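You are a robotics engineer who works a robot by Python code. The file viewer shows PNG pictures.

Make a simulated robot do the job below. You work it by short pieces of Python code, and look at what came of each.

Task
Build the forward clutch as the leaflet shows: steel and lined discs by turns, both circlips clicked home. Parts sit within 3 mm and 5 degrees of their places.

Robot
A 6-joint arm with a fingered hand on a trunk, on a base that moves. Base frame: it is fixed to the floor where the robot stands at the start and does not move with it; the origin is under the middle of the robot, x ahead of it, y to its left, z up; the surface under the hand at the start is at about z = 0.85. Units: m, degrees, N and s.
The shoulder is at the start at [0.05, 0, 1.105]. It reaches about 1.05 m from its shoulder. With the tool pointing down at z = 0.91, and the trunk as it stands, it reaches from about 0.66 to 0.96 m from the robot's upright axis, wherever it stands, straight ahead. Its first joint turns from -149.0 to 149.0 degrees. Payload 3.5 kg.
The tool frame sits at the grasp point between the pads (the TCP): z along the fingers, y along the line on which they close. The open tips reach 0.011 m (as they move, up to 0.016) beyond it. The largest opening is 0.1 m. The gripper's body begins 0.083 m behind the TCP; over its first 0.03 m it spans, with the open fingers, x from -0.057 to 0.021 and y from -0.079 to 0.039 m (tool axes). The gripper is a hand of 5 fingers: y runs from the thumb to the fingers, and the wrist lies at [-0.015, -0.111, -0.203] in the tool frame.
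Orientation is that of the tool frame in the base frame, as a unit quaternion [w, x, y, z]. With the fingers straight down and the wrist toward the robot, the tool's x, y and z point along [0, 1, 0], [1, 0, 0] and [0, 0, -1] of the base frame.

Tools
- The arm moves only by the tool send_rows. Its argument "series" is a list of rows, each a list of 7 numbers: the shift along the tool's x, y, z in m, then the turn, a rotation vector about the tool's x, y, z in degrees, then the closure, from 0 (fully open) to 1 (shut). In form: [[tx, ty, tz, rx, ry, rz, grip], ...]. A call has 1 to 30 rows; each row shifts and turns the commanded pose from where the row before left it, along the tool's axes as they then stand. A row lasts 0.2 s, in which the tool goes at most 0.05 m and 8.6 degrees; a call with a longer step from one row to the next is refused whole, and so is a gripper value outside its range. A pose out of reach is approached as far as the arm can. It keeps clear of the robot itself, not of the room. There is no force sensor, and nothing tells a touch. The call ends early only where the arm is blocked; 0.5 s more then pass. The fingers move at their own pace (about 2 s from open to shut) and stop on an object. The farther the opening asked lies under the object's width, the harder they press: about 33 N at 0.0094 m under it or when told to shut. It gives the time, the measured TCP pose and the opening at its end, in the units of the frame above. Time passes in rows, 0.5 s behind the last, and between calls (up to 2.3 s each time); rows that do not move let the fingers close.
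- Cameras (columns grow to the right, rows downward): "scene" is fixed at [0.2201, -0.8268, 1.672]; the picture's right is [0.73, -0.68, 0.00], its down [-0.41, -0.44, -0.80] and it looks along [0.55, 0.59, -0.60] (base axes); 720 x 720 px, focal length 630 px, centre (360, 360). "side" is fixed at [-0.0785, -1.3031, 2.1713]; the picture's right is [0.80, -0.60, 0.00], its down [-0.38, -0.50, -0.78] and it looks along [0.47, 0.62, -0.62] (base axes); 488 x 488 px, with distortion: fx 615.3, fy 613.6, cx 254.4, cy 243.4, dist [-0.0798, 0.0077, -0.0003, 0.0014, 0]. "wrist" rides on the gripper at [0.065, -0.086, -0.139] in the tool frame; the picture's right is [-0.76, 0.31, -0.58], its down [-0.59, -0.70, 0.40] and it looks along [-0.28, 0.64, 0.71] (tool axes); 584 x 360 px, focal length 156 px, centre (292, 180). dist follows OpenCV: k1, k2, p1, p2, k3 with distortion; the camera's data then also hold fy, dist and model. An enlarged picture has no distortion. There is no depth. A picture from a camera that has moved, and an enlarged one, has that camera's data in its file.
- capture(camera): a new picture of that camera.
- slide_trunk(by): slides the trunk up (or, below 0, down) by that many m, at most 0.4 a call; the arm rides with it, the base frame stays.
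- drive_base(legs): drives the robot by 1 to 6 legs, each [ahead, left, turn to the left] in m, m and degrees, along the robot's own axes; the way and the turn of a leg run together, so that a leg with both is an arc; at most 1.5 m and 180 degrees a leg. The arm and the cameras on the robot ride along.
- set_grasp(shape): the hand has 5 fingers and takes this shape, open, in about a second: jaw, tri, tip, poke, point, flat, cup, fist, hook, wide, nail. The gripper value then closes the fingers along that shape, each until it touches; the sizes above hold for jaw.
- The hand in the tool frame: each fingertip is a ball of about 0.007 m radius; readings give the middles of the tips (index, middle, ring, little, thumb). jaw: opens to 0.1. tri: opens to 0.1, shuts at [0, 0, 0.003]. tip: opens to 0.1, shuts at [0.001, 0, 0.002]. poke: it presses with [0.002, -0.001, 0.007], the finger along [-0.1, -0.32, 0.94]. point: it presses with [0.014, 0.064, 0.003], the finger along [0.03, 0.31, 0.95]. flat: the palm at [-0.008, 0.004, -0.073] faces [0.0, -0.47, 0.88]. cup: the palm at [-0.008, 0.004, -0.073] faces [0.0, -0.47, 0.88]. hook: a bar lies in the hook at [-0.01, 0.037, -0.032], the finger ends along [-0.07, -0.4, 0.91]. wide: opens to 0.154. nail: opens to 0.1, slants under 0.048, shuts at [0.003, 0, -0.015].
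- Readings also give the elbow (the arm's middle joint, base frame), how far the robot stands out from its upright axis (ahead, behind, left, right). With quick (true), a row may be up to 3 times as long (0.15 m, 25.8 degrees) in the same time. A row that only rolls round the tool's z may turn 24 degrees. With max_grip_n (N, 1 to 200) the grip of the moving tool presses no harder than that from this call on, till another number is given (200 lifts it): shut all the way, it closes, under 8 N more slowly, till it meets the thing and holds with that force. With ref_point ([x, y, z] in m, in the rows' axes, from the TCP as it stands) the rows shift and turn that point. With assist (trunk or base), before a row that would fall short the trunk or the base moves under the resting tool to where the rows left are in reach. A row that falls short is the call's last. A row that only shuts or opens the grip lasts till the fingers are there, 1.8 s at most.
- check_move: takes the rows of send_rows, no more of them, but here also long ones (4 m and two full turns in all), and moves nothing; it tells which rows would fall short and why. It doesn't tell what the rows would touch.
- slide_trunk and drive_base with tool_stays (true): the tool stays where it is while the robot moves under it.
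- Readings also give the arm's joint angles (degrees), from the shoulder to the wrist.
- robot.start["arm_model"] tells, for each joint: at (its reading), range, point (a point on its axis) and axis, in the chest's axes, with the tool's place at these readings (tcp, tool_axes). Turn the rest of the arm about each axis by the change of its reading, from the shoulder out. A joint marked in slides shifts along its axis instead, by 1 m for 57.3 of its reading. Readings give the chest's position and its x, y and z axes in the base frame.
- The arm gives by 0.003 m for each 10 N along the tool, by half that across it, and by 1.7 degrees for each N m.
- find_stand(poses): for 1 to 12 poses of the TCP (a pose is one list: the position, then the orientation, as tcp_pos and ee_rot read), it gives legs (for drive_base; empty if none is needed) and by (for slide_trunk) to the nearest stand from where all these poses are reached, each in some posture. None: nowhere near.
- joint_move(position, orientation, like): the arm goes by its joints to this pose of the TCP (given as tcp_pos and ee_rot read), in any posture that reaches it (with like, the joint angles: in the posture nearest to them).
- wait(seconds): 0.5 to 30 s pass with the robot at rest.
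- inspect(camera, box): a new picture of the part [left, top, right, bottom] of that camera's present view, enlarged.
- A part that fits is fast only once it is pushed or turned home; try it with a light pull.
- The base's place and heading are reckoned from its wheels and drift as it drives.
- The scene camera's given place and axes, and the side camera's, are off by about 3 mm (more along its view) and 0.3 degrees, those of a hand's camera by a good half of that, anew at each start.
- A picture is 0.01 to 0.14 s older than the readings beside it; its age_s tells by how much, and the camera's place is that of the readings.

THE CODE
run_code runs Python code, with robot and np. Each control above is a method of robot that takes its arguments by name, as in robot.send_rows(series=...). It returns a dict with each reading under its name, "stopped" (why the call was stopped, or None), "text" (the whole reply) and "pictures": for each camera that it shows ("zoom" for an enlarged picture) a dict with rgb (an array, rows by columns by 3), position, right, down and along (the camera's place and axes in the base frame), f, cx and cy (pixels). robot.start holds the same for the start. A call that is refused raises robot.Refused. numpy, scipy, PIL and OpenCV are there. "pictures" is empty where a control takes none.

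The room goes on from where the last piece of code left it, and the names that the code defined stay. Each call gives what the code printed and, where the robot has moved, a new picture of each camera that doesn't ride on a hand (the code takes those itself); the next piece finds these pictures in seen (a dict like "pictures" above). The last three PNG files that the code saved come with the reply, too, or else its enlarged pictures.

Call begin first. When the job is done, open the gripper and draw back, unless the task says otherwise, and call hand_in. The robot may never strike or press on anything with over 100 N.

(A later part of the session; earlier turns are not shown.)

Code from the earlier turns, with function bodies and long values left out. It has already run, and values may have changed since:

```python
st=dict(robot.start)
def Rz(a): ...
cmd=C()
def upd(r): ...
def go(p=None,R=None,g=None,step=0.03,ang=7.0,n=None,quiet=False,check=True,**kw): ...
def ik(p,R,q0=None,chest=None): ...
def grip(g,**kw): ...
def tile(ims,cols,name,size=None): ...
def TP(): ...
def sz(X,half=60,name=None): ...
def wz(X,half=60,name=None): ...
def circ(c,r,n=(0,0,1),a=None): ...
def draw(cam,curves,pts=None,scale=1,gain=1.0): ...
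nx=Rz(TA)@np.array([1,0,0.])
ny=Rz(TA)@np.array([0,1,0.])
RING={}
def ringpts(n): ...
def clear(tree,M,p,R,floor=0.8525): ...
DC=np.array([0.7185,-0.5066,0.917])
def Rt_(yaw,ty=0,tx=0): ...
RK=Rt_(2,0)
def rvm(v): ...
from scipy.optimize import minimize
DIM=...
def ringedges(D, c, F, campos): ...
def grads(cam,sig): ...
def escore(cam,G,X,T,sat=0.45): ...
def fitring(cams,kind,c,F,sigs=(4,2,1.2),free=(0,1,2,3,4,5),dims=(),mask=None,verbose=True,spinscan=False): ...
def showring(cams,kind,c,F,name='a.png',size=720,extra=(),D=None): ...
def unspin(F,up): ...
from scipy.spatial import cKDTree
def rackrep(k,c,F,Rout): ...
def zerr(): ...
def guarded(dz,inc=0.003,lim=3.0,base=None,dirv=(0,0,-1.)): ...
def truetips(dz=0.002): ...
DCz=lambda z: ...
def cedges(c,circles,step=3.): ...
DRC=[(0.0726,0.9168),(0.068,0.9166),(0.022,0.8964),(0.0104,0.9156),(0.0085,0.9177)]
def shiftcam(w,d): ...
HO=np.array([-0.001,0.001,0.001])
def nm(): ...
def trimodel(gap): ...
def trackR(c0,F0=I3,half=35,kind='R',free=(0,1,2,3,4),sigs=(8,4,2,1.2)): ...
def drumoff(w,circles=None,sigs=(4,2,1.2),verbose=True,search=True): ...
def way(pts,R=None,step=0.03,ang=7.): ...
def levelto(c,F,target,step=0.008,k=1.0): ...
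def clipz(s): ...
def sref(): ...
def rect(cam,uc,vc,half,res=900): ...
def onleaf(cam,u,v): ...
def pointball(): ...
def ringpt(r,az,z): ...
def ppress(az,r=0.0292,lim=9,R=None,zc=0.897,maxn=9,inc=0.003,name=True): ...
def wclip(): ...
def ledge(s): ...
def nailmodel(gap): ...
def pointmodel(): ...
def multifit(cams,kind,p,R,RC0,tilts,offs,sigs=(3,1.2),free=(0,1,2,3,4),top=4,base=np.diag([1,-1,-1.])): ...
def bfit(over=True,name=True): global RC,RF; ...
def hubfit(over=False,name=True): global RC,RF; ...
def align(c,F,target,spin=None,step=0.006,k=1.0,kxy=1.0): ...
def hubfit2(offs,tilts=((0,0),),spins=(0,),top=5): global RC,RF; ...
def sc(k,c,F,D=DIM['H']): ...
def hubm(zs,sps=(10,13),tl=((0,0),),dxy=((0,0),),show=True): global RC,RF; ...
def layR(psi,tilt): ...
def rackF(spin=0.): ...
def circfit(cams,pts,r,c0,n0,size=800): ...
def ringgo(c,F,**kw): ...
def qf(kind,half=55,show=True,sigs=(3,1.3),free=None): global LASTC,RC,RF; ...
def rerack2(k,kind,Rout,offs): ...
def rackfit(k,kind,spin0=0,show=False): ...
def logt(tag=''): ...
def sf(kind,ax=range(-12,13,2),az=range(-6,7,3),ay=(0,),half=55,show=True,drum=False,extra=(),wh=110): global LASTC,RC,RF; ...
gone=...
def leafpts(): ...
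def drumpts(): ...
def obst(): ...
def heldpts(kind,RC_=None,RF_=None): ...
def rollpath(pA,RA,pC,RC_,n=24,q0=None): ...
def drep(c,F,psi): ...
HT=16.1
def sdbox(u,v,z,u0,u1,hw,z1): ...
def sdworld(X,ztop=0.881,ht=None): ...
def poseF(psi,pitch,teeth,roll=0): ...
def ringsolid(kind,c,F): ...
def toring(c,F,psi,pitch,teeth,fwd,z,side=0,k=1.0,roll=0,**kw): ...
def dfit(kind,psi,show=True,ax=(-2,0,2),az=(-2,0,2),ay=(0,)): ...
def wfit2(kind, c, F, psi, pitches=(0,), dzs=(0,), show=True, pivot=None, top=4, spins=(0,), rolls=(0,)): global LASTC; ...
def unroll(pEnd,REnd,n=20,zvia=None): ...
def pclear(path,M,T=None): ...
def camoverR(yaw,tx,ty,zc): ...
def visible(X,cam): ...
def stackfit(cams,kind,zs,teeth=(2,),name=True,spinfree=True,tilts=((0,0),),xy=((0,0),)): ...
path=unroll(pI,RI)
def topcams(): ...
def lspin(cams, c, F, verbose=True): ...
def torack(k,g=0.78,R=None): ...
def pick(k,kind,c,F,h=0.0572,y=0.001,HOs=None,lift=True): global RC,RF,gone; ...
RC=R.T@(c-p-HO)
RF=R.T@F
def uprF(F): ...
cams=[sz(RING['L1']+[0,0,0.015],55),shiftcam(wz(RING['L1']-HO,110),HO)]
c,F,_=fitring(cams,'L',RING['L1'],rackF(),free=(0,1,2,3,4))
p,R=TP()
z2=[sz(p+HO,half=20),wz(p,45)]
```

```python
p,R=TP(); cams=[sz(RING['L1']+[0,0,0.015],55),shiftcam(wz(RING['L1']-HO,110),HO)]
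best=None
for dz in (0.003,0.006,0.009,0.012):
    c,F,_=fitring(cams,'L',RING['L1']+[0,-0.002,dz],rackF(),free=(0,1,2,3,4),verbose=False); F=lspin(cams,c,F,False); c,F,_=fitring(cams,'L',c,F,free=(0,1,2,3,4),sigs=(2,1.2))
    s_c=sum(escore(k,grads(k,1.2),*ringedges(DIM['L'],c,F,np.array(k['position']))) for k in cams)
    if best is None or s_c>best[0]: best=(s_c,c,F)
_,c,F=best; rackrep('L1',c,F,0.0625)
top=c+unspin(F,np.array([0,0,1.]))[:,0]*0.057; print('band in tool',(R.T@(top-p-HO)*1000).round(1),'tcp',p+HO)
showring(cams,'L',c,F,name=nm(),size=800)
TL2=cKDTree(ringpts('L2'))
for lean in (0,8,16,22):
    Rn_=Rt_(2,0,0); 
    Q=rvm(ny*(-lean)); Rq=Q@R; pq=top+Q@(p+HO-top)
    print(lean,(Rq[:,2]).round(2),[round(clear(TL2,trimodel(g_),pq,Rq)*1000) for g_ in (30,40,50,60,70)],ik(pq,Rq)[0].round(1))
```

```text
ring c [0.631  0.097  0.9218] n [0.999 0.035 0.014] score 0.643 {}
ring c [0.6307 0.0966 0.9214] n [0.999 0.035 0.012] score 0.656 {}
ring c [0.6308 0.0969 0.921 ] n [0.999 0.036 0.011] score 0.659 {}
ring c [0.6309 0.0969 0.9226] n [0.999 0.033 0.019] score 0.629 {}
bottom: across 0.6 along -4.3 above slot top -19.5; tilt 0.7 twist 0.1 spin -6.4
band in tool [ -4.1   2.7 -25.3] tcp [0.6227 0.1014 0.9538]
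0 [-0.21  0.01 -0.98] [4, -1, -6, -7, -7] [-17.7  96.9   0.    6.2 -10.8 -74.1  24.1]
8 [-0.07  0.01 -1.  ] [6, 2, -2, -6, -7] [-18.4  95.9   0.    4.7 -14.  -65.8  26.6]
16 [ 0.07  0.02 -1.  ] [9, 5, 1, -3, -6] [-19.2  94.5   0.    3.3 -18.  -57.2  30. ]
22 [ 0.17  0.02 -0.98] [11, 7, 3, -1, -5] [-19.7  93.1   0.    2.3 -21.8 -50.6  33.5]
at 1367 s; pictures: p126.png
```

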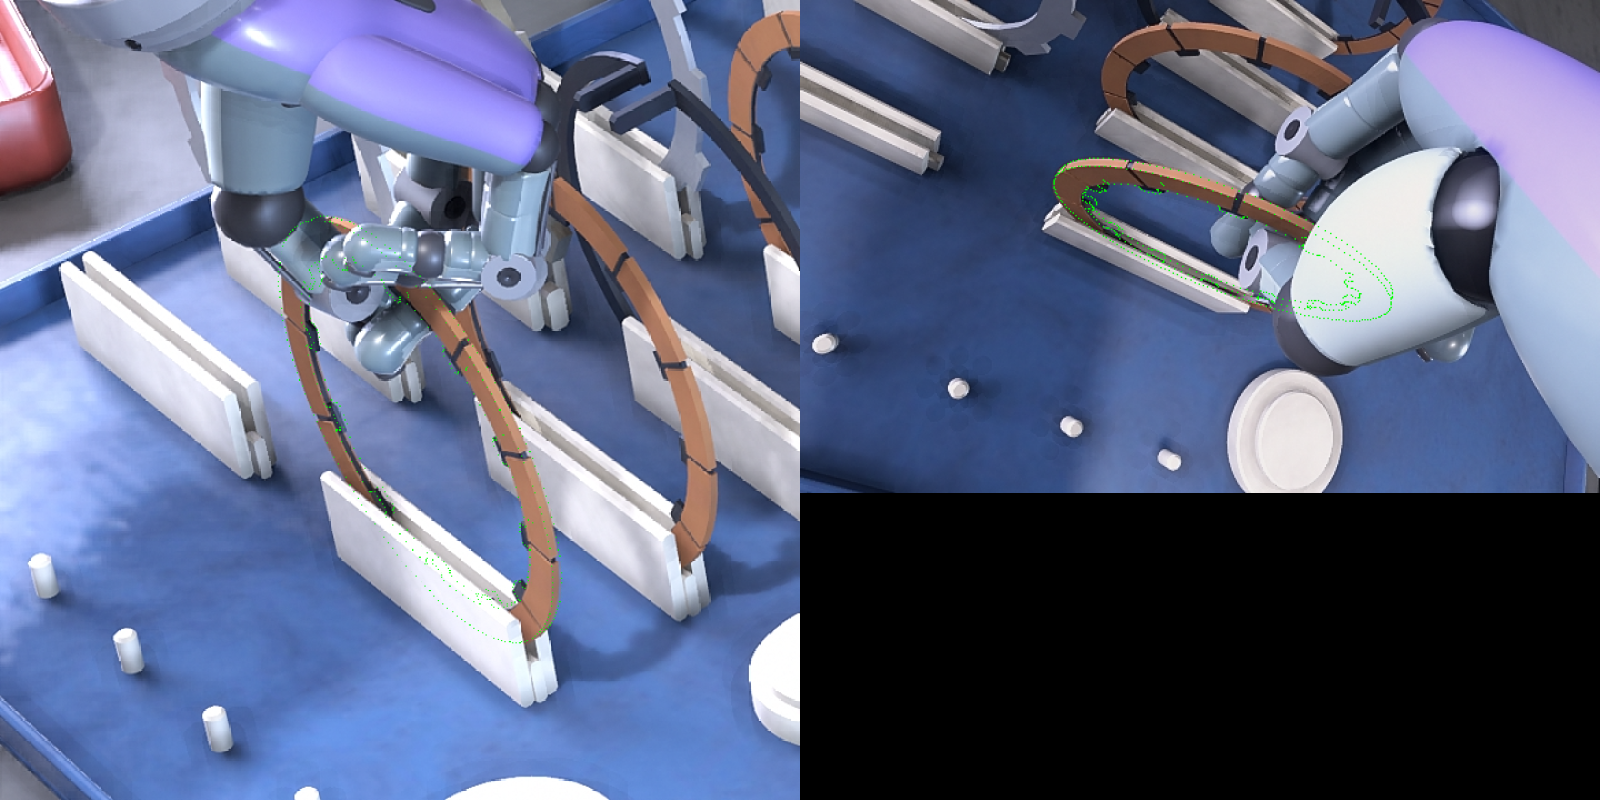

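```python
Q=rvm(ny*(-20)); pc=cmd.p+(top-p-HO)
go(pc+Q@(cmd.p-pc)+[0,0,0.005],Rz(7)@Q@cmd.R,step=0.003,ang=2.5); logt()
for g_ in (0.6,0.52,0.45):
    t=np.array(st['fingertips'])
    if t[4,1]<-0.012: break
    grip(g_); logt(g_)
p,R=TP(); z2=[sz(p+HO,half=40),wz(p,70)]
tile([k['rgb'] for k in z2],2,nm(),size=800)
```

```text
t 1371.7 tcp [0.6325 0.0995 0.9577] err mm [-2.2 -0.2  0.9] rot err [-0.23 -0.15  0.37] gap 0.0146 q [-17.3, 94.2, 0.0, 2.4, -12.6, -50.6, 20.5] trunk [-0.6, 0.11] stop None
 1371.7 [[8.1, 4.8, -0.1], [-10.1, -0.2, -6.2], [-1.0, 7.9, -5.9]] 0.0146 [-2.2 -0.2  0.9]
0.6 1373.3 [[8.6, 26.8, 4.4], [-9.4, 26.9, 3.7], [0.1, -28.1, 3.6]] 0.0372 [-1.8  0.   1.3]
at 1374 s; pictures: scene, side, p127.png
```

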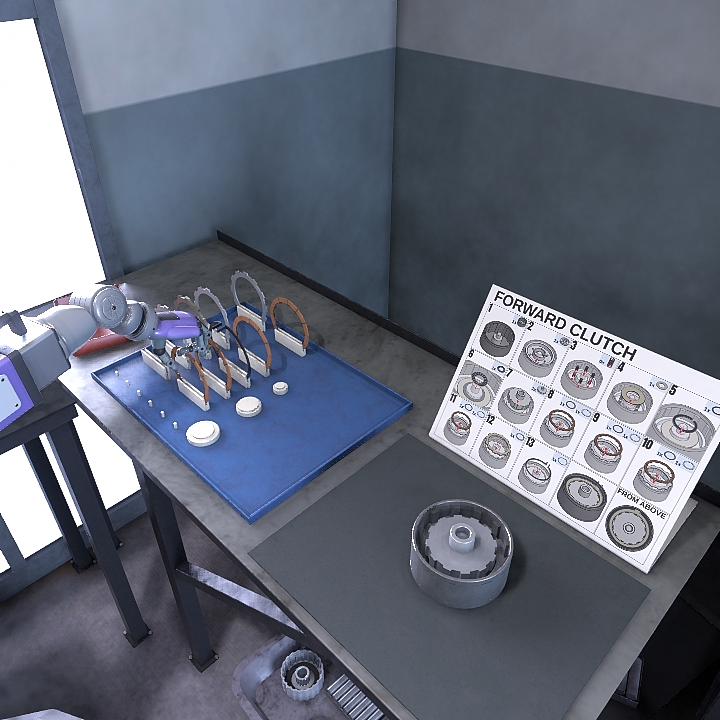

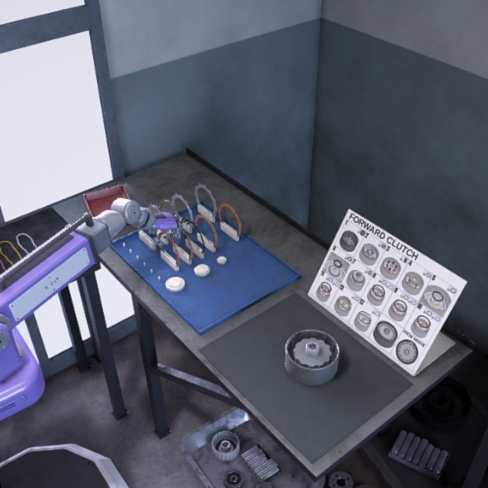

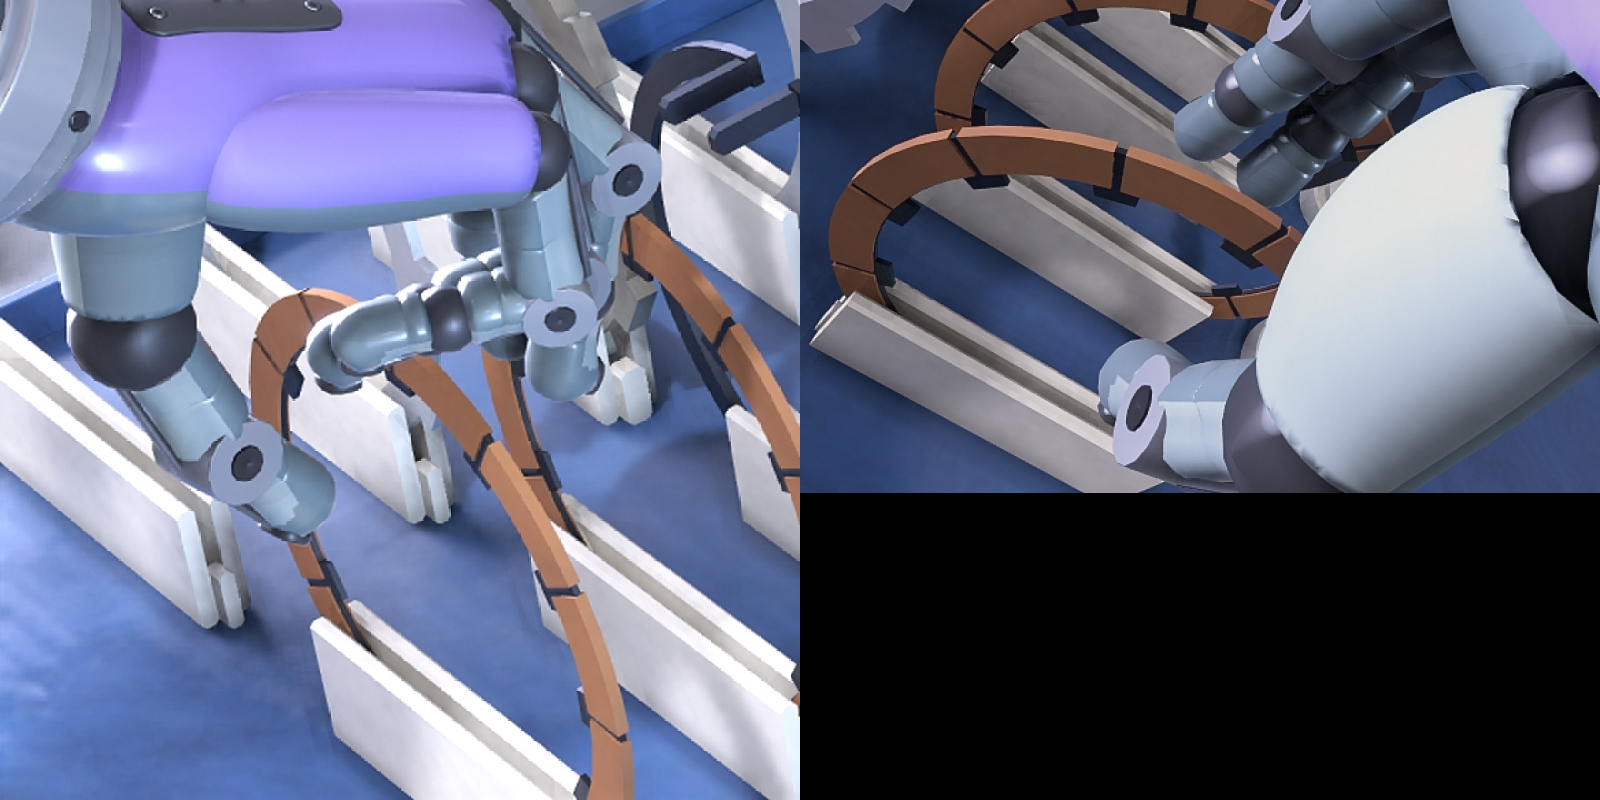

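```python
go(cmd.p+[0,0,0.05],step=0.008,quiet=True); grip(0.78)
gone=tuple(g for g in gone if g!='L1')
go(RING['L1']+[0.002,-0.004,0.096],RK,step=0.01,ang=5)
c,F,v=rackfit('L1','L'); cams=[sz(c,55),shiftcam(wz(c-HO,100),HO)]; F=lspin(cams,c,F)
c,F,_=fitring(cams,'L',c,F,free=(0,1,2,3,4),sigs=(2,1.2)); cR,FR=c.copy(),F.copy(); RING['L1']=np.r_[c[:2],0.9145]
c,F=pick('L1','L',c,F,h=0.0603,y=0.0005,lift=False)
```

```text
t 1377.4 tcp [0.6322 0.0967 1.0111] err mm [-0.6 -0.5  1.1] rot err [-0.    0.    0.43] gap 0.02 q [-16.6, 101.4, 0.0, 4.4, -9.2, -65.5, 15.3] trunk [-0.6, 0.11] stop None
hand off [ 1.2 -0.4 -4.2] score 0.798
ring c [0.6307 0.101  0.9139] n [0.999 0.041 0.002] score 0.752 {}
in tool [ 1.4 -0.9 92.7] HO [-0.8  2.6 -3.9] tilt 0.1 twist 0.3 spin -0.0
 groove phase 2.3 strength 6.5
ring c [0.6307 0.1009 0.914 ] n [0.999 0.041 0.004] score 0.755 {}
in tool [ 0.2  1.7 92.7] HO [-2.1  2.9  0.2]
in tool [-0.   0.6 74.1] HO [-1.7  2.4 -2.2]
in tool [-0.2  1.7 61.3] HO [-2.1  2.6 -1.8]
offs [[-1.1, 2.4, -3.4], [-2.3, 2.1, 1.0], [-1.8, 2.3, -1.4], [-3.0, 2.5, -0.3]]
 1384.3 [[10.9, 8.1, 2.0], [-7.7, 8.7, 2.8], [0.4, -2.2, 1.4]] 0.0001 [-0.1 -0.8  1.4]
score 0.730 c [0.6321 0.1018 0.913 ] n [ 0.999  0.044 -0.029]
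 RC [ 0.8  1.8 61.2] n [0.005 1.    0.03 ] tip R [60.2 59.2 59.7] tip n [ 4.6  5.1 -5.8]
at 1384 s; pictures: scene, side, p128.png
```

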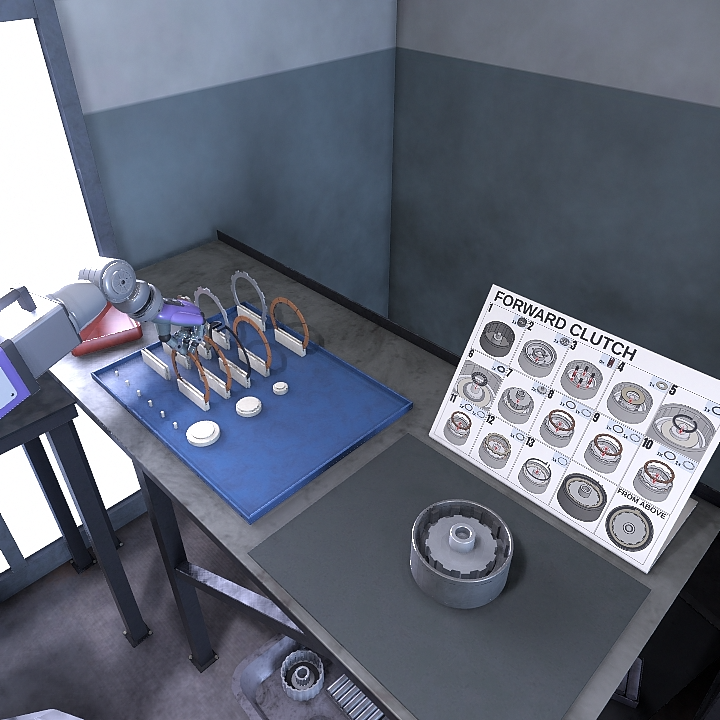

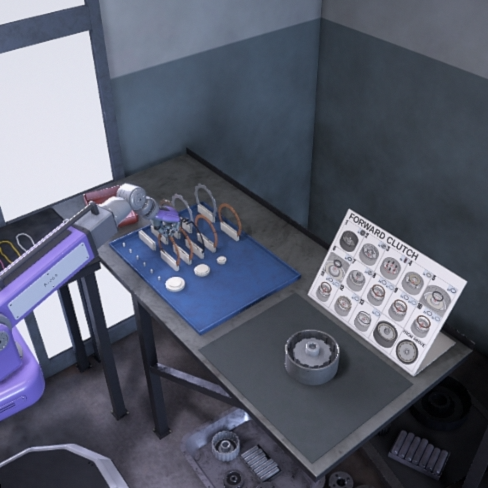

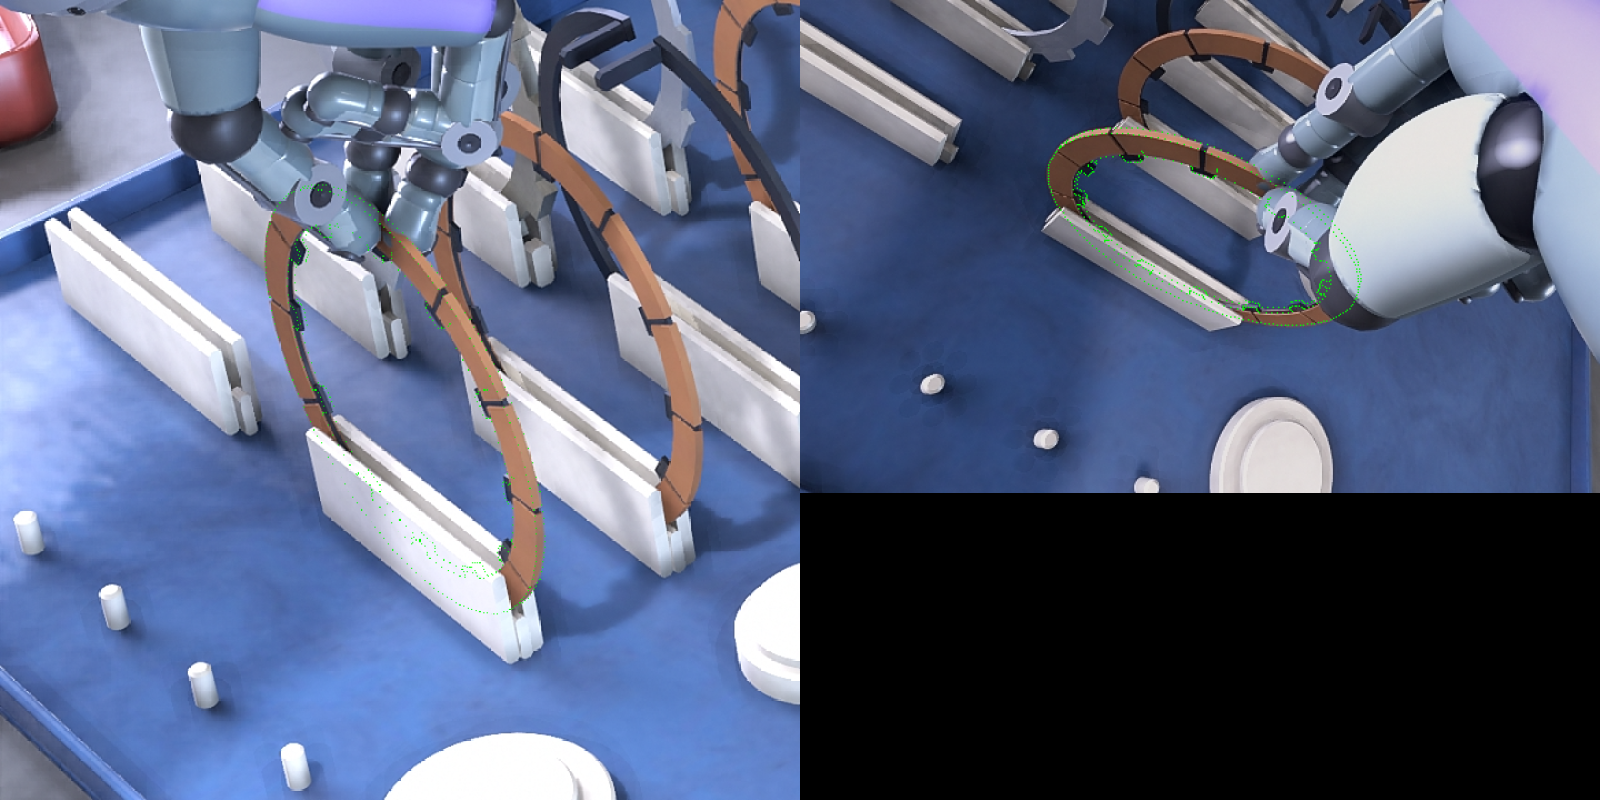

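```python
def pinchview(c,F,kind,name=None):
    p,R=TP(); T=truetips(); cams=[sz(p+HO,half=14),shiftcam(wz(p,35),HO)]; ims=[]
    for k in cams:
        cp=np.array(k['position']); E=[circ(t,0.007,(t-cp)/np.linalg.norm(t-cp),np.arange(0,360,12)) for t in T]
        E.append(ringedges(DIM[kind],c,F,cp)[0]); ims.append(draw(k,E))
    tile(ims,2,name or nm(),size=800)
    tl=(T-c)@F*1000; print('true tips R',np.hypot(tl[:,0],tl[:,1]).round(1))
pinchview(c,F,'L')
```

```text
true tips R [58.2 57.2 57.7]
at 1384 s; pictures: p129.png
```

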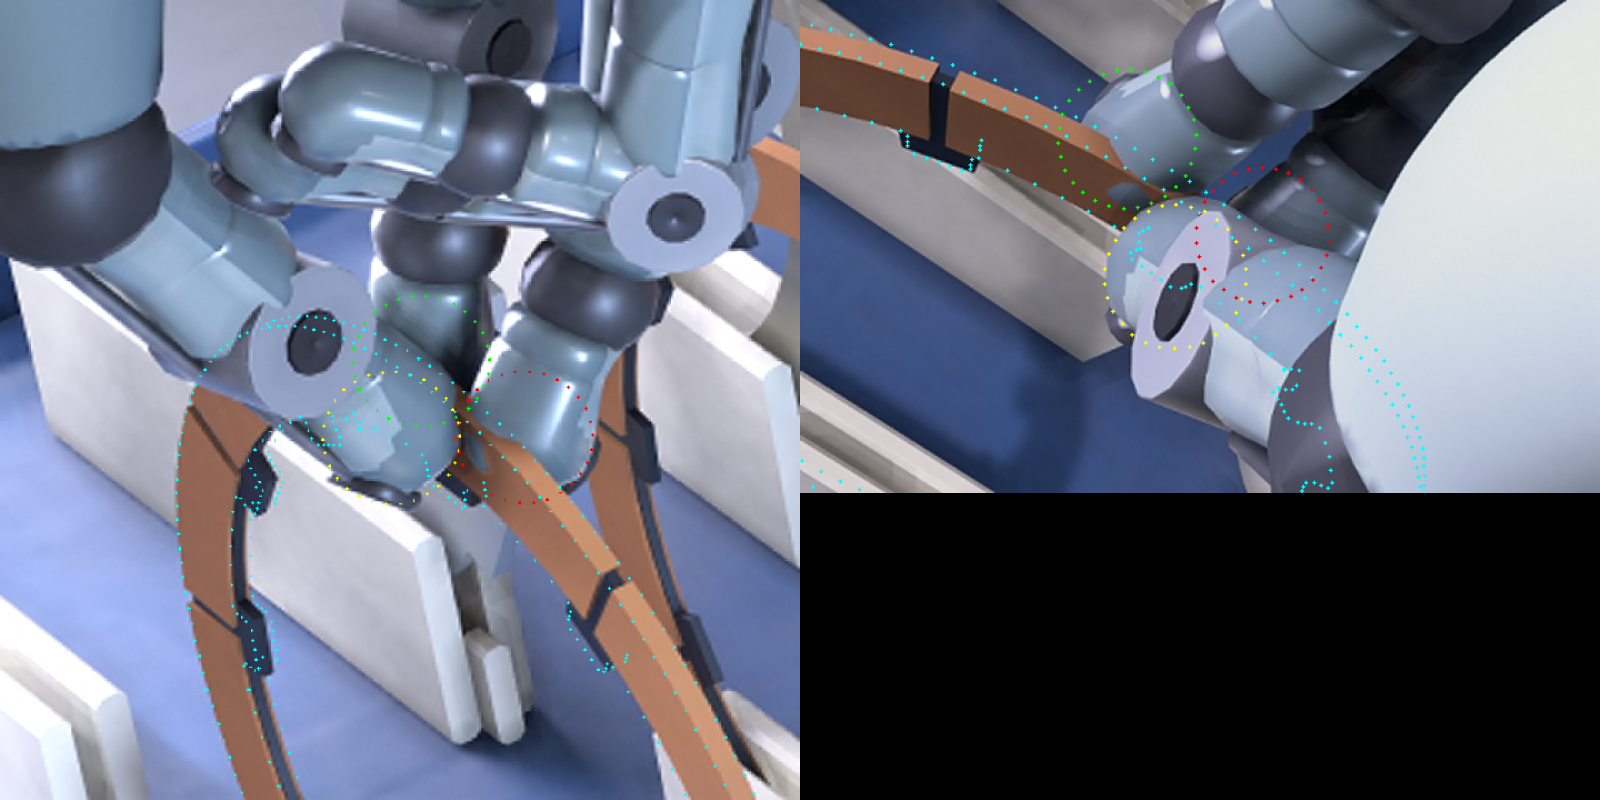

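```python
go(cmd.p-nx*0.0025,step=0.002,quiet=True); logt()
def slowlift(n=9,inc=0.004):
    for i in range(n):
        go(cmd.p+[0,0,inc],step=0.002,quiet=True); logt()
        t=np.array(st['fingertips'])
        if (t[0,1]+t[1,1])/2-t[4,1]<0.0085: print('slipped?'); return False
    return True
slowlift()
c,F=sf('L',show=False); pinchview(c,F,'L')
```

```text
1385.0 [[10.9, 8.1, 2.0], [-7.7, 8.7, 2.8], [0.4, -2.2, 1.4]] 0.0001 [-0.  -2.   1.5]
 1385.6 [[9.8, 7.0, 2.0], [-7.7, 8.7, 2.8], [0.9, -4.1, 0.7]] 0.0001 [-0.9 -1.   1.7]
 1386.3 [[9.8, 7.0, 2.0], [-7.3, 7.7, 2.6], [2.3, -4.6, 1.0]] 0.0001 [-0.  -0.4  2.7]
 1387.1 [[9.8, 7.0, 2.0], [-7.3, 7.7, 2.6], [2.3, -4.6, 1.0]] 0.0001 [-1.8 -1.1  1. ]
 1387.8 [[9.8, 7.0, 2.0], [-7.3, 7.7, 2.6], [2.3, -4.6, 1.0]] 0.0001 [-2.  -0.2  2.1]
 1388.5 [[9.8, 7.0, 2.0], [-7.3, 7.7, 2.6], [2.3, -4.6, 1.0]] 0.0001 [-0.8 -0.5  1.7]
 1389.3 [[9.8, 7.0, 2.0], [-7.3, 7.7, 2.6], [2.3, -4.6, 1.0]] 0.0001 [ 0.2 -1.5  1.5]
 1390.2 [[9.8, 7.0, 2.0], [-7.3, 7.7, 2.6], [2.3, -4.6, 1.0]] 0.0001 [-1.7 -0.5  2.2]
 1391.1 [[8.1, 8.7, 2.6], [-7.3, 7.7, 2.6], [2.0, -2.2, 0.0]] 0.0017 [-0.9 -0.8 -0.1]
 1392.0 [[8.1, 8.7, 2.6], [-7.3, 7.7, 2.6], [2.0, -2.2, 0.0]] 0.0017 [-0.9 -0.6  1.2]
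score 0.859 c [0.6221 0.1023 0.9501] n [ 0.985 -0.079 -0.151]
 RC [ 1.5 -5.2 60. ] n [-0.117  0.982  0.151] tip R [59.3 59.3 59.8] tip n [ 4.3  5.1 -6.1]
true tips R [57.3 57.3 57.8]
at 1392 s; pictures: scene, side, p130.png
```

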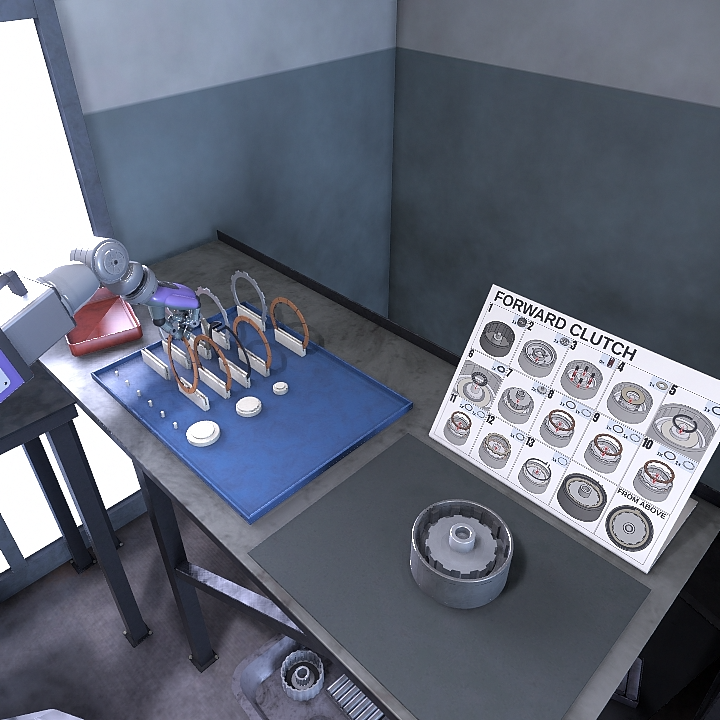

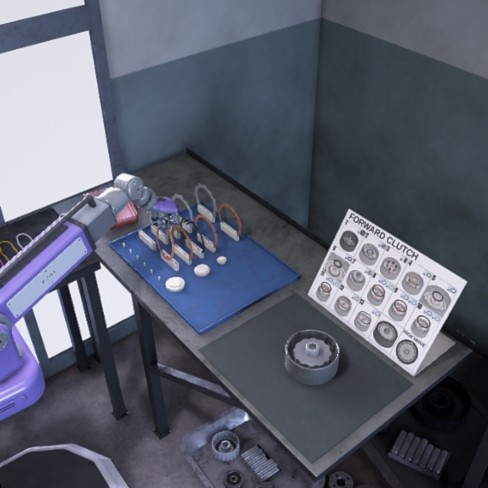

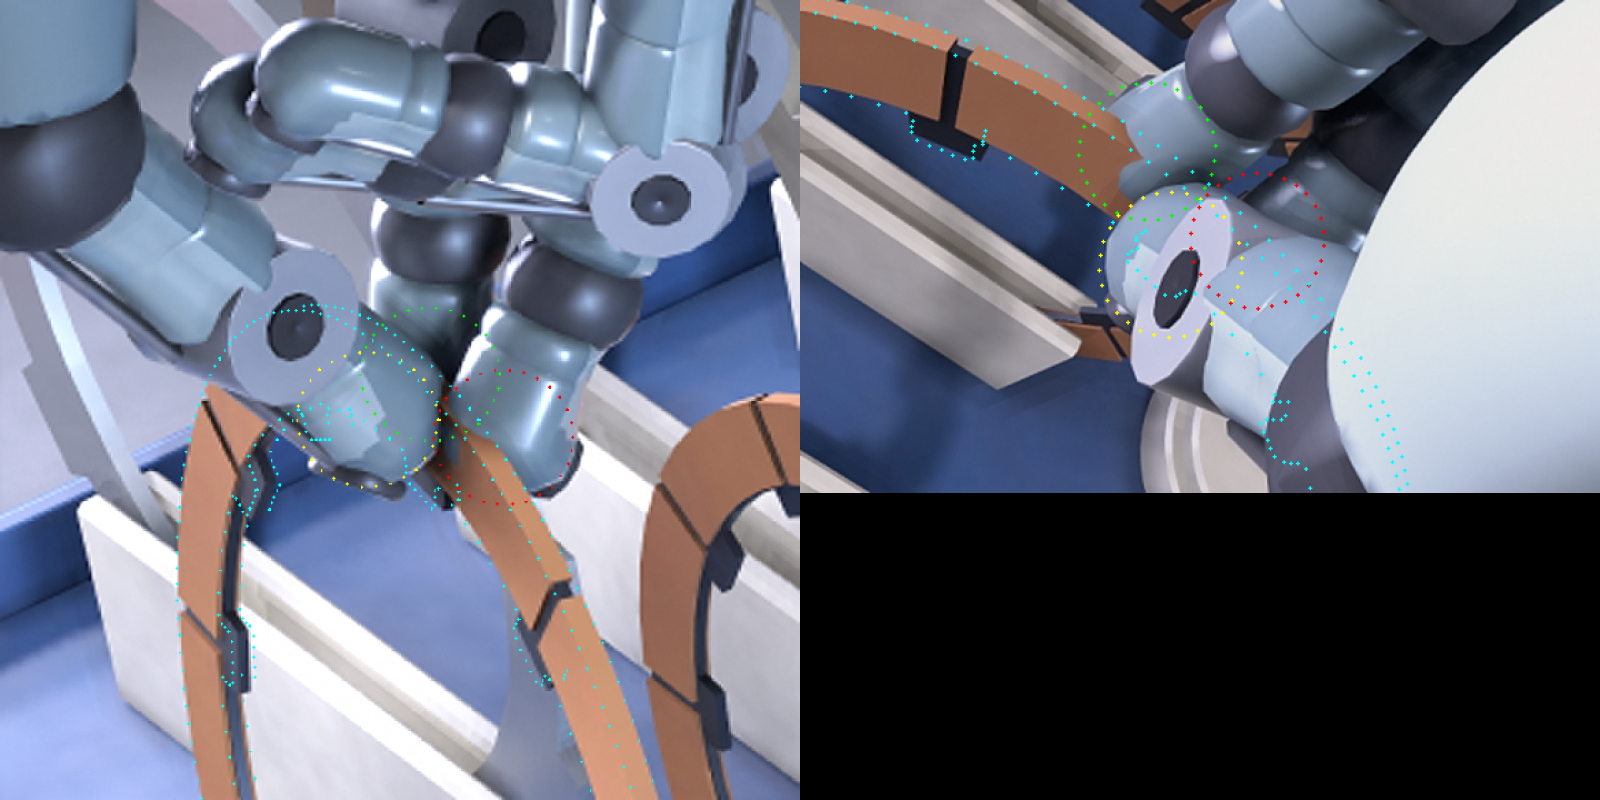

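```python
gone=tuple(list(gone)+['L1'])
def carry(kind,psi,hp=24,zc=0.985,zlift=1.135):
    global path
    pA=np.array([0.665,-0.26,1.045]); RA=Rt_(-15); RL=layR(psi,hp); pC=DCz(zc)-RL@RC
    path,qA,qC=rollpath(pA,RA,pC,RL); cl=pclear(path,np.vstack([trimodel(3),heldpts(kind)])); print('path clear %.0f'%cl,qC.round())
    assert cl>12
    way([(np.r_[cmd.p[:2],zlift],cmd.R)],step=0.02); logt()
    way([(np.array([0.655,-0.07,zlift]),Rt_(-5)),(np.array([0.665,-0.22,1.10]),RA),(pA,RA)],step=0.03); logt()
    HO[:]=[-0.001,0.001,0]
    way(path[:12],step=0.02,ang=6); logt()
    c,F=sf(kind,show=False)
    way(path[12:],step=0.02,ang=6); logt(); HO[:]=0
    c,F=sf(kind,drum=True,half=62,show=False)
    if kind=='L': c,F=lfix(c,F)
    showring(LASTC,kind,c,F,name=nm(),size=800); drep(c,F,psi)
    return c,F
def lfix(c,F):
    global RC,RF
    F=lspin(LASTC,c,F); c,F,_=fitring(LASTC,'L',c,F,free=(0,1,2,3,4),sigs=(1.5,),verbose=False); p,R=TP(); RC=R.T@(c-p-HO); RF=R.T@F; return c,F
upd(robot.wait(seconds=3)); logt(); RC0=RC.copy(); c,F=sf('L',show=False)
assert np.linalg.norm(RC-RC0)<0.003
psi=-59
c,F=carry('L',psi)
```

```text
1395.0 [[9.6, 8.9, 2.7], [-7.3, 7.7, 2.6], [1.7, -2.6, -0.4]] 0.0008 [-0.5 -0.7  1.7]
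score 0.853 c [0.6223 0.1016 0.9505] n [ 0.985 -0.062 -0.16 ]
 RC [ 0.8 -5.3 59.9] n [-0.101  0.982  0.16 ] tip R [59.5 59.2 60. ] tip n [ 3.9  4.4 -7.1]
path clear 27 [  21.   97.    0.   12.  -18.  -74. -141.]
 1396.8 [[8.9, 7.1, 3.2], [-7.3, 7.7, 2.6], [1.3, -3.8, 0.0]] 0.001 [-2.5  0.4  0.5]
 1401.2 [[9.0, 7.7, 2.2], [-7.3, 7.7, 2.6], [1.3, -3.8, 0.0]] 0.001 [0.4 0.2 1.5]
 1406.4 [[9.0, 7.7, 2.2], [-7.3, 7.7, 2.6], [1.3, -3.8, 0.0]] 0.0016 [ 1.3 -1.5  1.3]
score 0.815 c [ 0.681  -0.4093  0.992 ] n [ 0.634  0.403 -0.66 ]
 RC [ 0.6 -5.6 60.7] n [-0.092  0.983  0.158] tip R [60.5 59.9 60.2] tip n [ 3.   4.6 -8. ]
 1410.6 [[9.0, 7.7, 2.2], [-7.3, 7.7, 2.6], [1.3, -3.8, 0.0]] 0.0016 [ 0.3 -0.7 -0.1]
HO [-1.8  4.4  5.3] score 0.755
score 0.774 c [ 0.7182 -0.5071  0.9852] n [-0.073  0.282 -0.957]
 RC [ 2.2 -2.8 66.2] n [-0.079  0.988  0.136] tip R [65.2 65.1 65.5] tip n [ 1.1  2.5 -9.9]
 groove phase -0.2 strength 11.2
 ring: fwd 0.3 side -0.5 z 0.9852 | pitch 16.2 roll -4.7 | teeth 28.6 | far z 0.9691 near z 1.0012
at 1411 s; pictures: scene, side, p131.png
```

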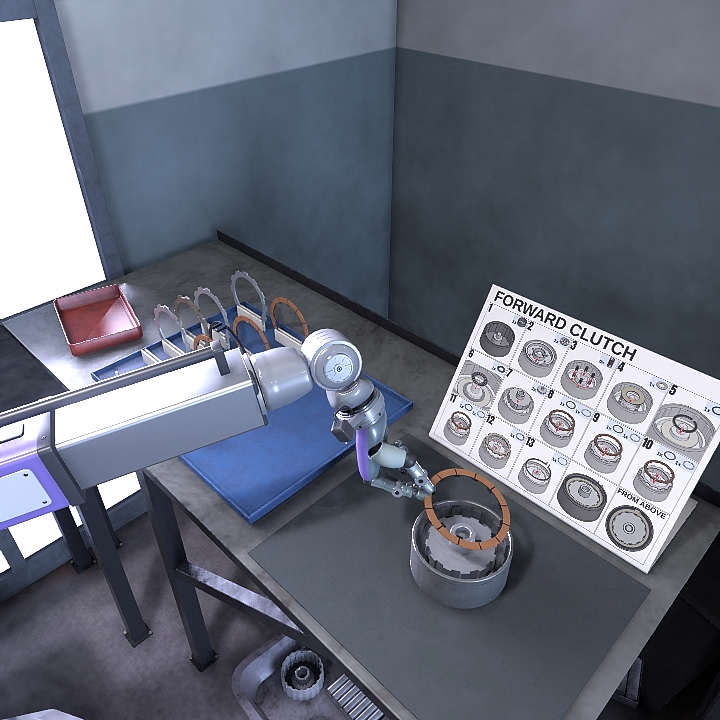

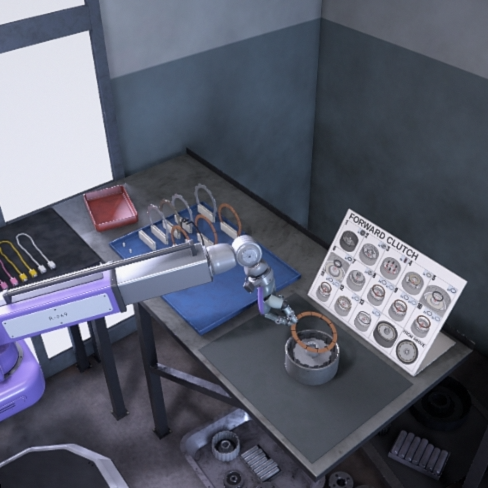

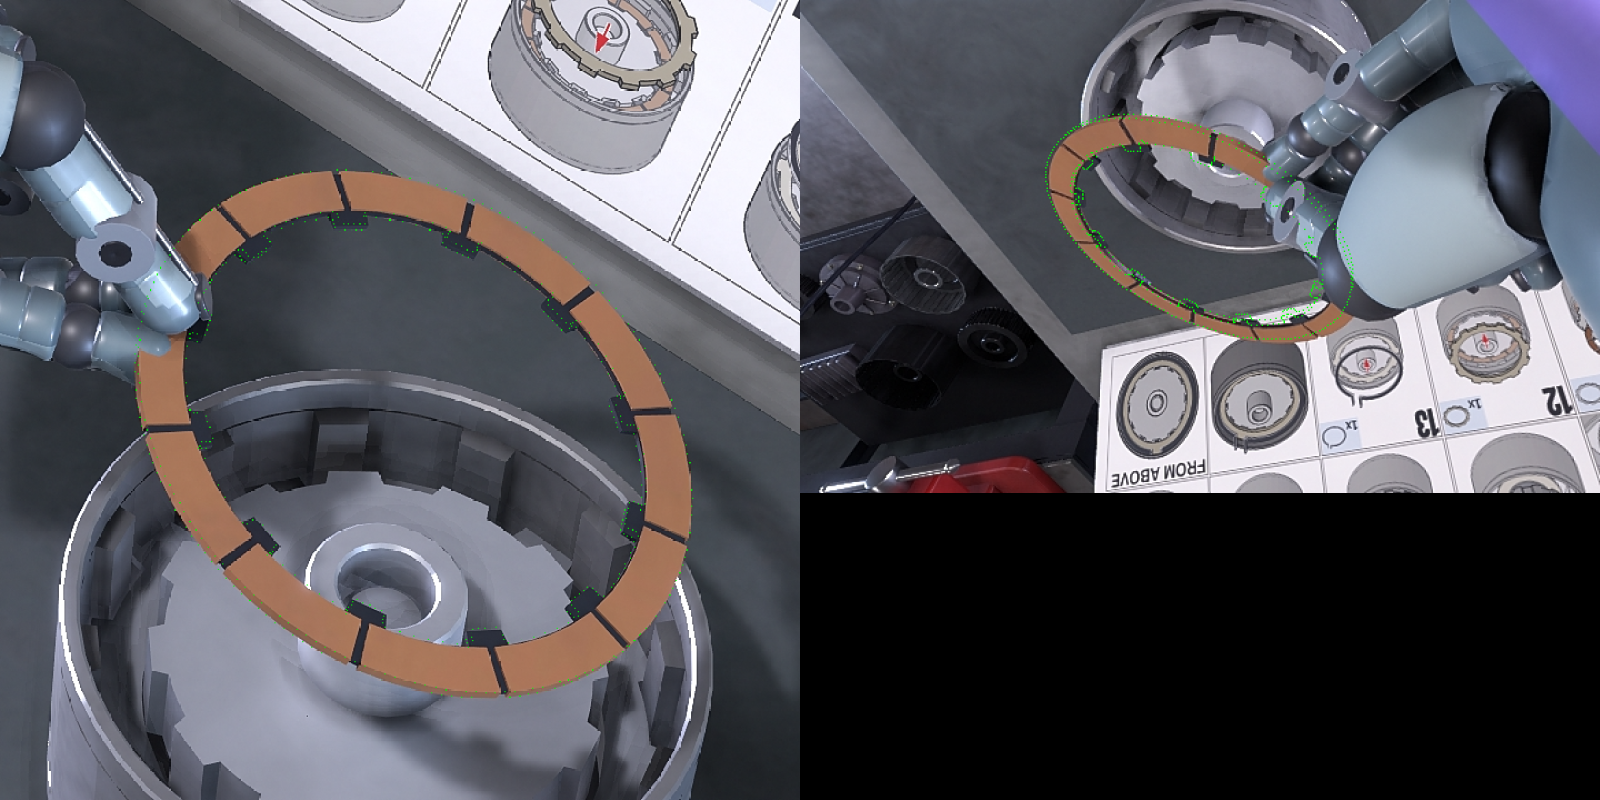

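```python
HP=np.array([-0.6,0.2,-0.3])
def drumoff(w,circles=None,sigs=None,verbose=True,search=True):
    X,T=cedges(DC,circles or DRC[:2],2.); best=None
    Gs={sg_:grads(w,sg_) for sg_ in (2,1.2)}
    for x in (HP.copy(),HP+[1,1,0],HP+[-1,-1,0],HP+[1,-1,0],HP+[-1,1,0]):
        for sg_ in (2,1.2):
            r=minimize(lambda d:-escore(w,Gs[sg_],X-d*1e-3,T)+0.004*((d-HP)**2).sum(),x,method='Nelder-Mead',options=dict(initial_simplex=np.vstack([x,x+np.eye(3)*sg_*0.35]),xatol=0.03,fatol=1e-4)); x=r.x
        if best is None or r.fun<best[0]: best=(r.fun,x)
    HO[:]=best[1]*1e-3
    if verbose: print('HO',best[1].round(1),'score %.3f'%-best[0])
    return shiftcam(w,HO)
def dfit(kind,psi,show=True,ax=(-2,0,2),az=(-2,0,2),ay=(0,)):
    c,F=sf(kind,ax=ax,az=az,ay=ay,drum=True,half=55,show=False)
    if kind=='L': c,F=lfix(c,F)
    drep(c,F,psi)
    if show: showring(LASTC,kind,c,F,name=nm(),size=800)
    return c,F
RC=np.array([0.6,-5.0,60.5])*1e-3
c,F=dfit('L',psi,False,ax=range(-6,7,2),az=(-3,0,3))
TE=(HT-15)%30
toring(c,F,psi,21,TE,3.0,0.948); c,F=dfit('L',psi,False)
toring(c,F,psi,21,TE,3.0,0.931); c,F=dfit('L',psi); logt()
```

```text
HO [-0.   0.2  0.6] score 0.730
score 0.792 c [ 0.7181 -0.5072  0.9851] n [-0.076  0.281 -0.957]
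 RC [ 1.6 -5.1 60.2] n [-0.076  0.988  0.136] tip R [59.7 59.4 59.8] tip n [ 4.2  5.5 -6.9]
 groove phase -0.4 strength 14.4
 ring: fwd 0.3 side -0.3 z 0.9848 | pitch 16.2 roll -4.5 | teeth 28.7 | far z 0.9688 near z 1.0008
HO [ 0.3  0.1 -0.8] score 0.611
score 0.776 c [ 0.7211 -0.5091  0.9479] n [-0.188  0.308 -0.933]
 RC [ 0.8 -5.  60.4] n [-0.076  0.988  0.132] tip R [60.  59.4 60. ] tip n [ 4.2  5.5 -6.8]
 groove phase -0.4 strength 14.4
 ring: fwd 3.4 side 1.0 z 0.9478 | pitch 21.0 roll 0.2 | teeth 1.4 | far z 0.9272 near z 0.9685
HO [ 0.4 -0.3  0. ] score 0.733
score 0.790 c [ 0.7203 -0.5099  0.931 ] n [-0.181  0.305 -0.935]
 RC [ 0.3 -4.6 60.5] n [-0.076  0.988  0.135] tip R [60.1 59.5 60.1] tip n [ 3.7  5.  -7.4]
 groove phase 0.3 strength 15.0
 ring: fwd 3.7 side -0.2 z 0.9310 | pitch 20.7 roll 0.0 | teeth 0.9 | far z 0.9107 near z 0.9514
 1413.1 [[9.0, 7.7, 2.2], [-7.3, 7.7, 2.6], [1.3, -3.8, 0.0]] 0.0016 [ 0.5 -1.4  0.7]
at 1413 s; pictures: scene, side, p132.png
```

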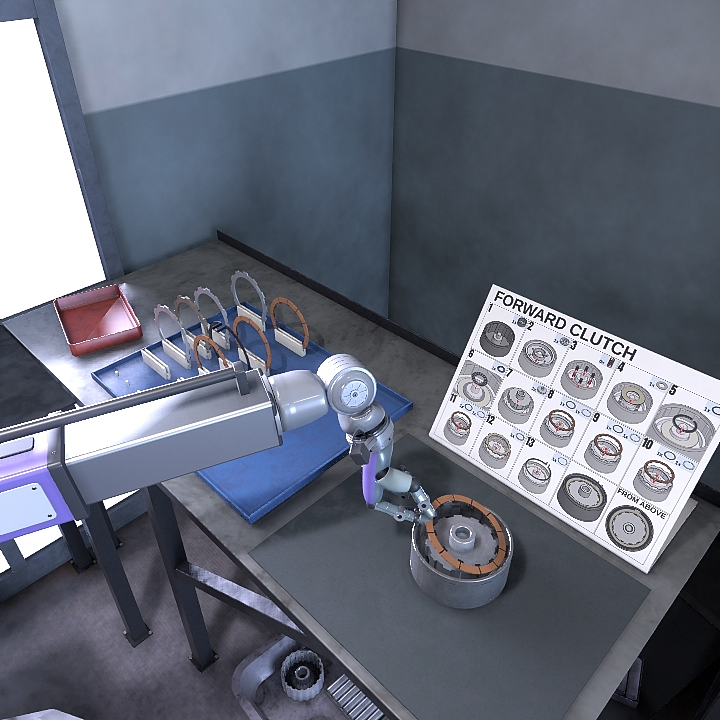

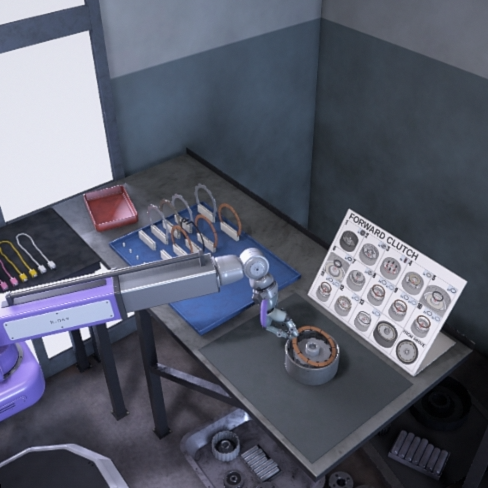

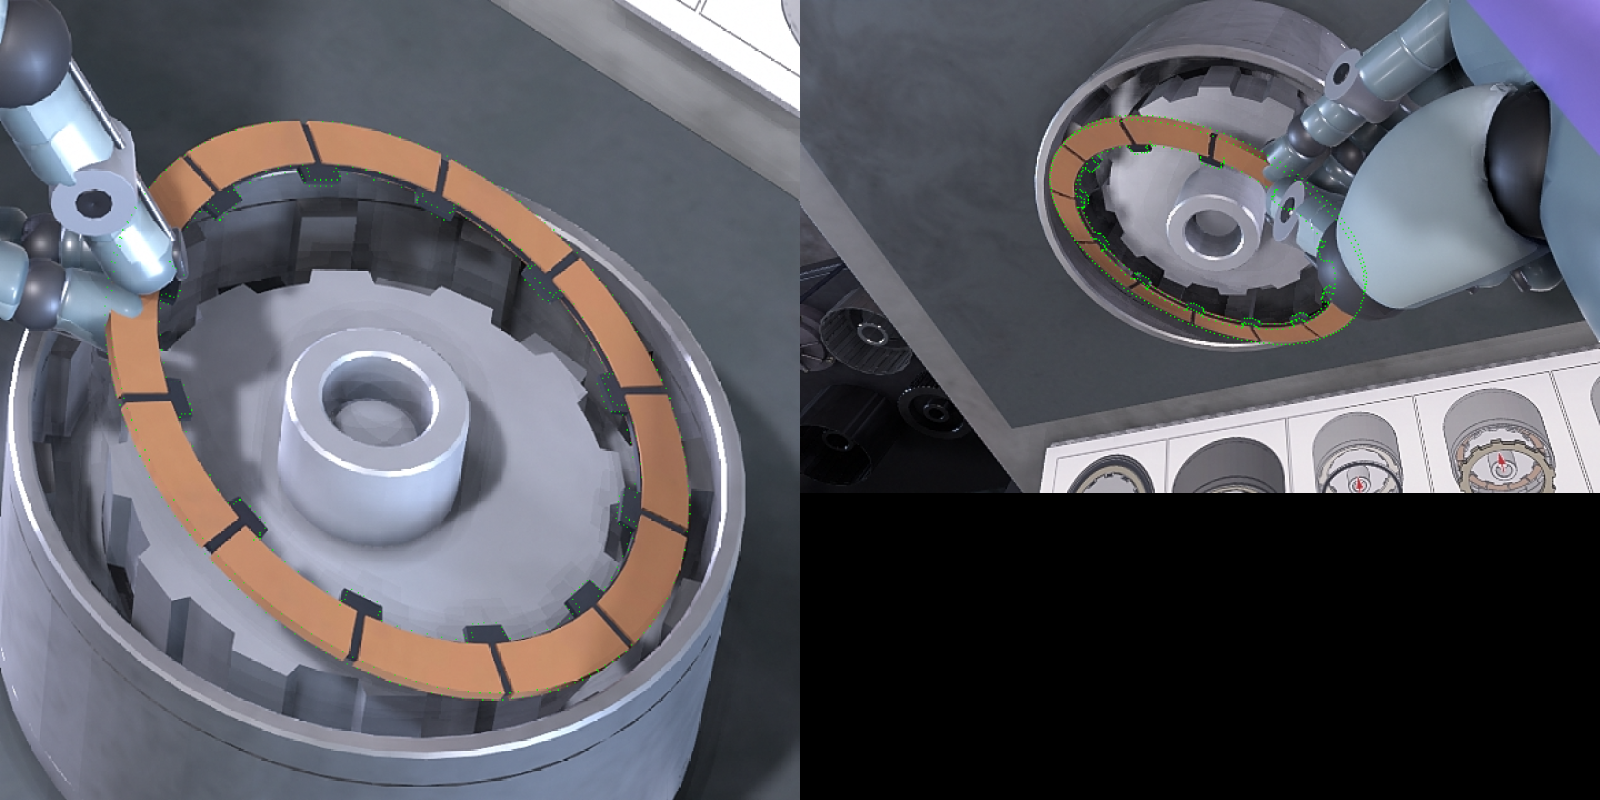

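```python
def hubang(cams):
    global HT
    ch,Fh,_=fitring(cams,'H',DCz(0.9045),Rz(HT),free=(0,1,5),sigs=(2.5,1.2),verbose=False)
    HT=float(np.degrees(np.arctan2(Fh[1,0],Fh[0,0]))%30); print('hub teeth %.1f off'%HT,((ch-DCz(0.9045))[:2]*1000).round(1)); return ch
hubang(LASTC); TE=(HT-15)%30
toring(c,F,psi,21,TE,3.1,0.9255,step=0.003); c,F=dfit('L',psi,False); logt()
toring(c,F,psi,21,TE,3.1,0.9200,step=0.002); c,F=dfit('L',psi); logt()
```

```text
hub teeth 16.1 off [0.5 0.6]
HO [-0.  -0.5 -0.4] score 0.769
score 0.793 c [ 0.7192 -0.5095  0.9255] n [-0.186  0.314 -0.931]
 RC [ 0.7 -4.8 60.2] n [-0.074  0.989  0.132] tip R [59.7 59.2 59.8] tip n [ 4.1  5.3 -7. ]
 groove phase -0.2 strength 15.5
 ring: fwd 2.9 side -0.8 z 0.9254 | pitch 21.5 roll -0.1 | teeth 1.0 | far z 0.9044 near z 0.9465
 1413.8 [[9.0, 7.7, 2.2], [-7.3, 7.7, 2.6], [1.3, -3.8, 0.0]] 0.0016 [ 0.4 -1.8  1.5]
HO [ 0.1 -0.5 -0.3] score 0.788
score 0.788 c [ 0.7209 -0.5087  0.9198] n [-0.184  0.306 -0.934]
 RC [ 0.7 -4.7 60.3] n [-0.073  0.988  0.134] tip R [59.8 59.3 59.8] tip n [ 3.9  5.2 -7.2]
 groove phase 0.0 strength 15.3
 ring: fwd 3.0 side 0.9 z 0.9198 | pitch 20.9 roll 0.1 | teeth 1.2 | far z 0.8993 near z 0.9404
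 1414.6 [[9.0, 7.7, 2.2], [-7.3, 7.7, 2.6], [1.3, -3.8, 0.0]] 0.0016 [ 1.6 -0.9  1. ]
at 1415 s; pictures: scene, side, p133.png
```

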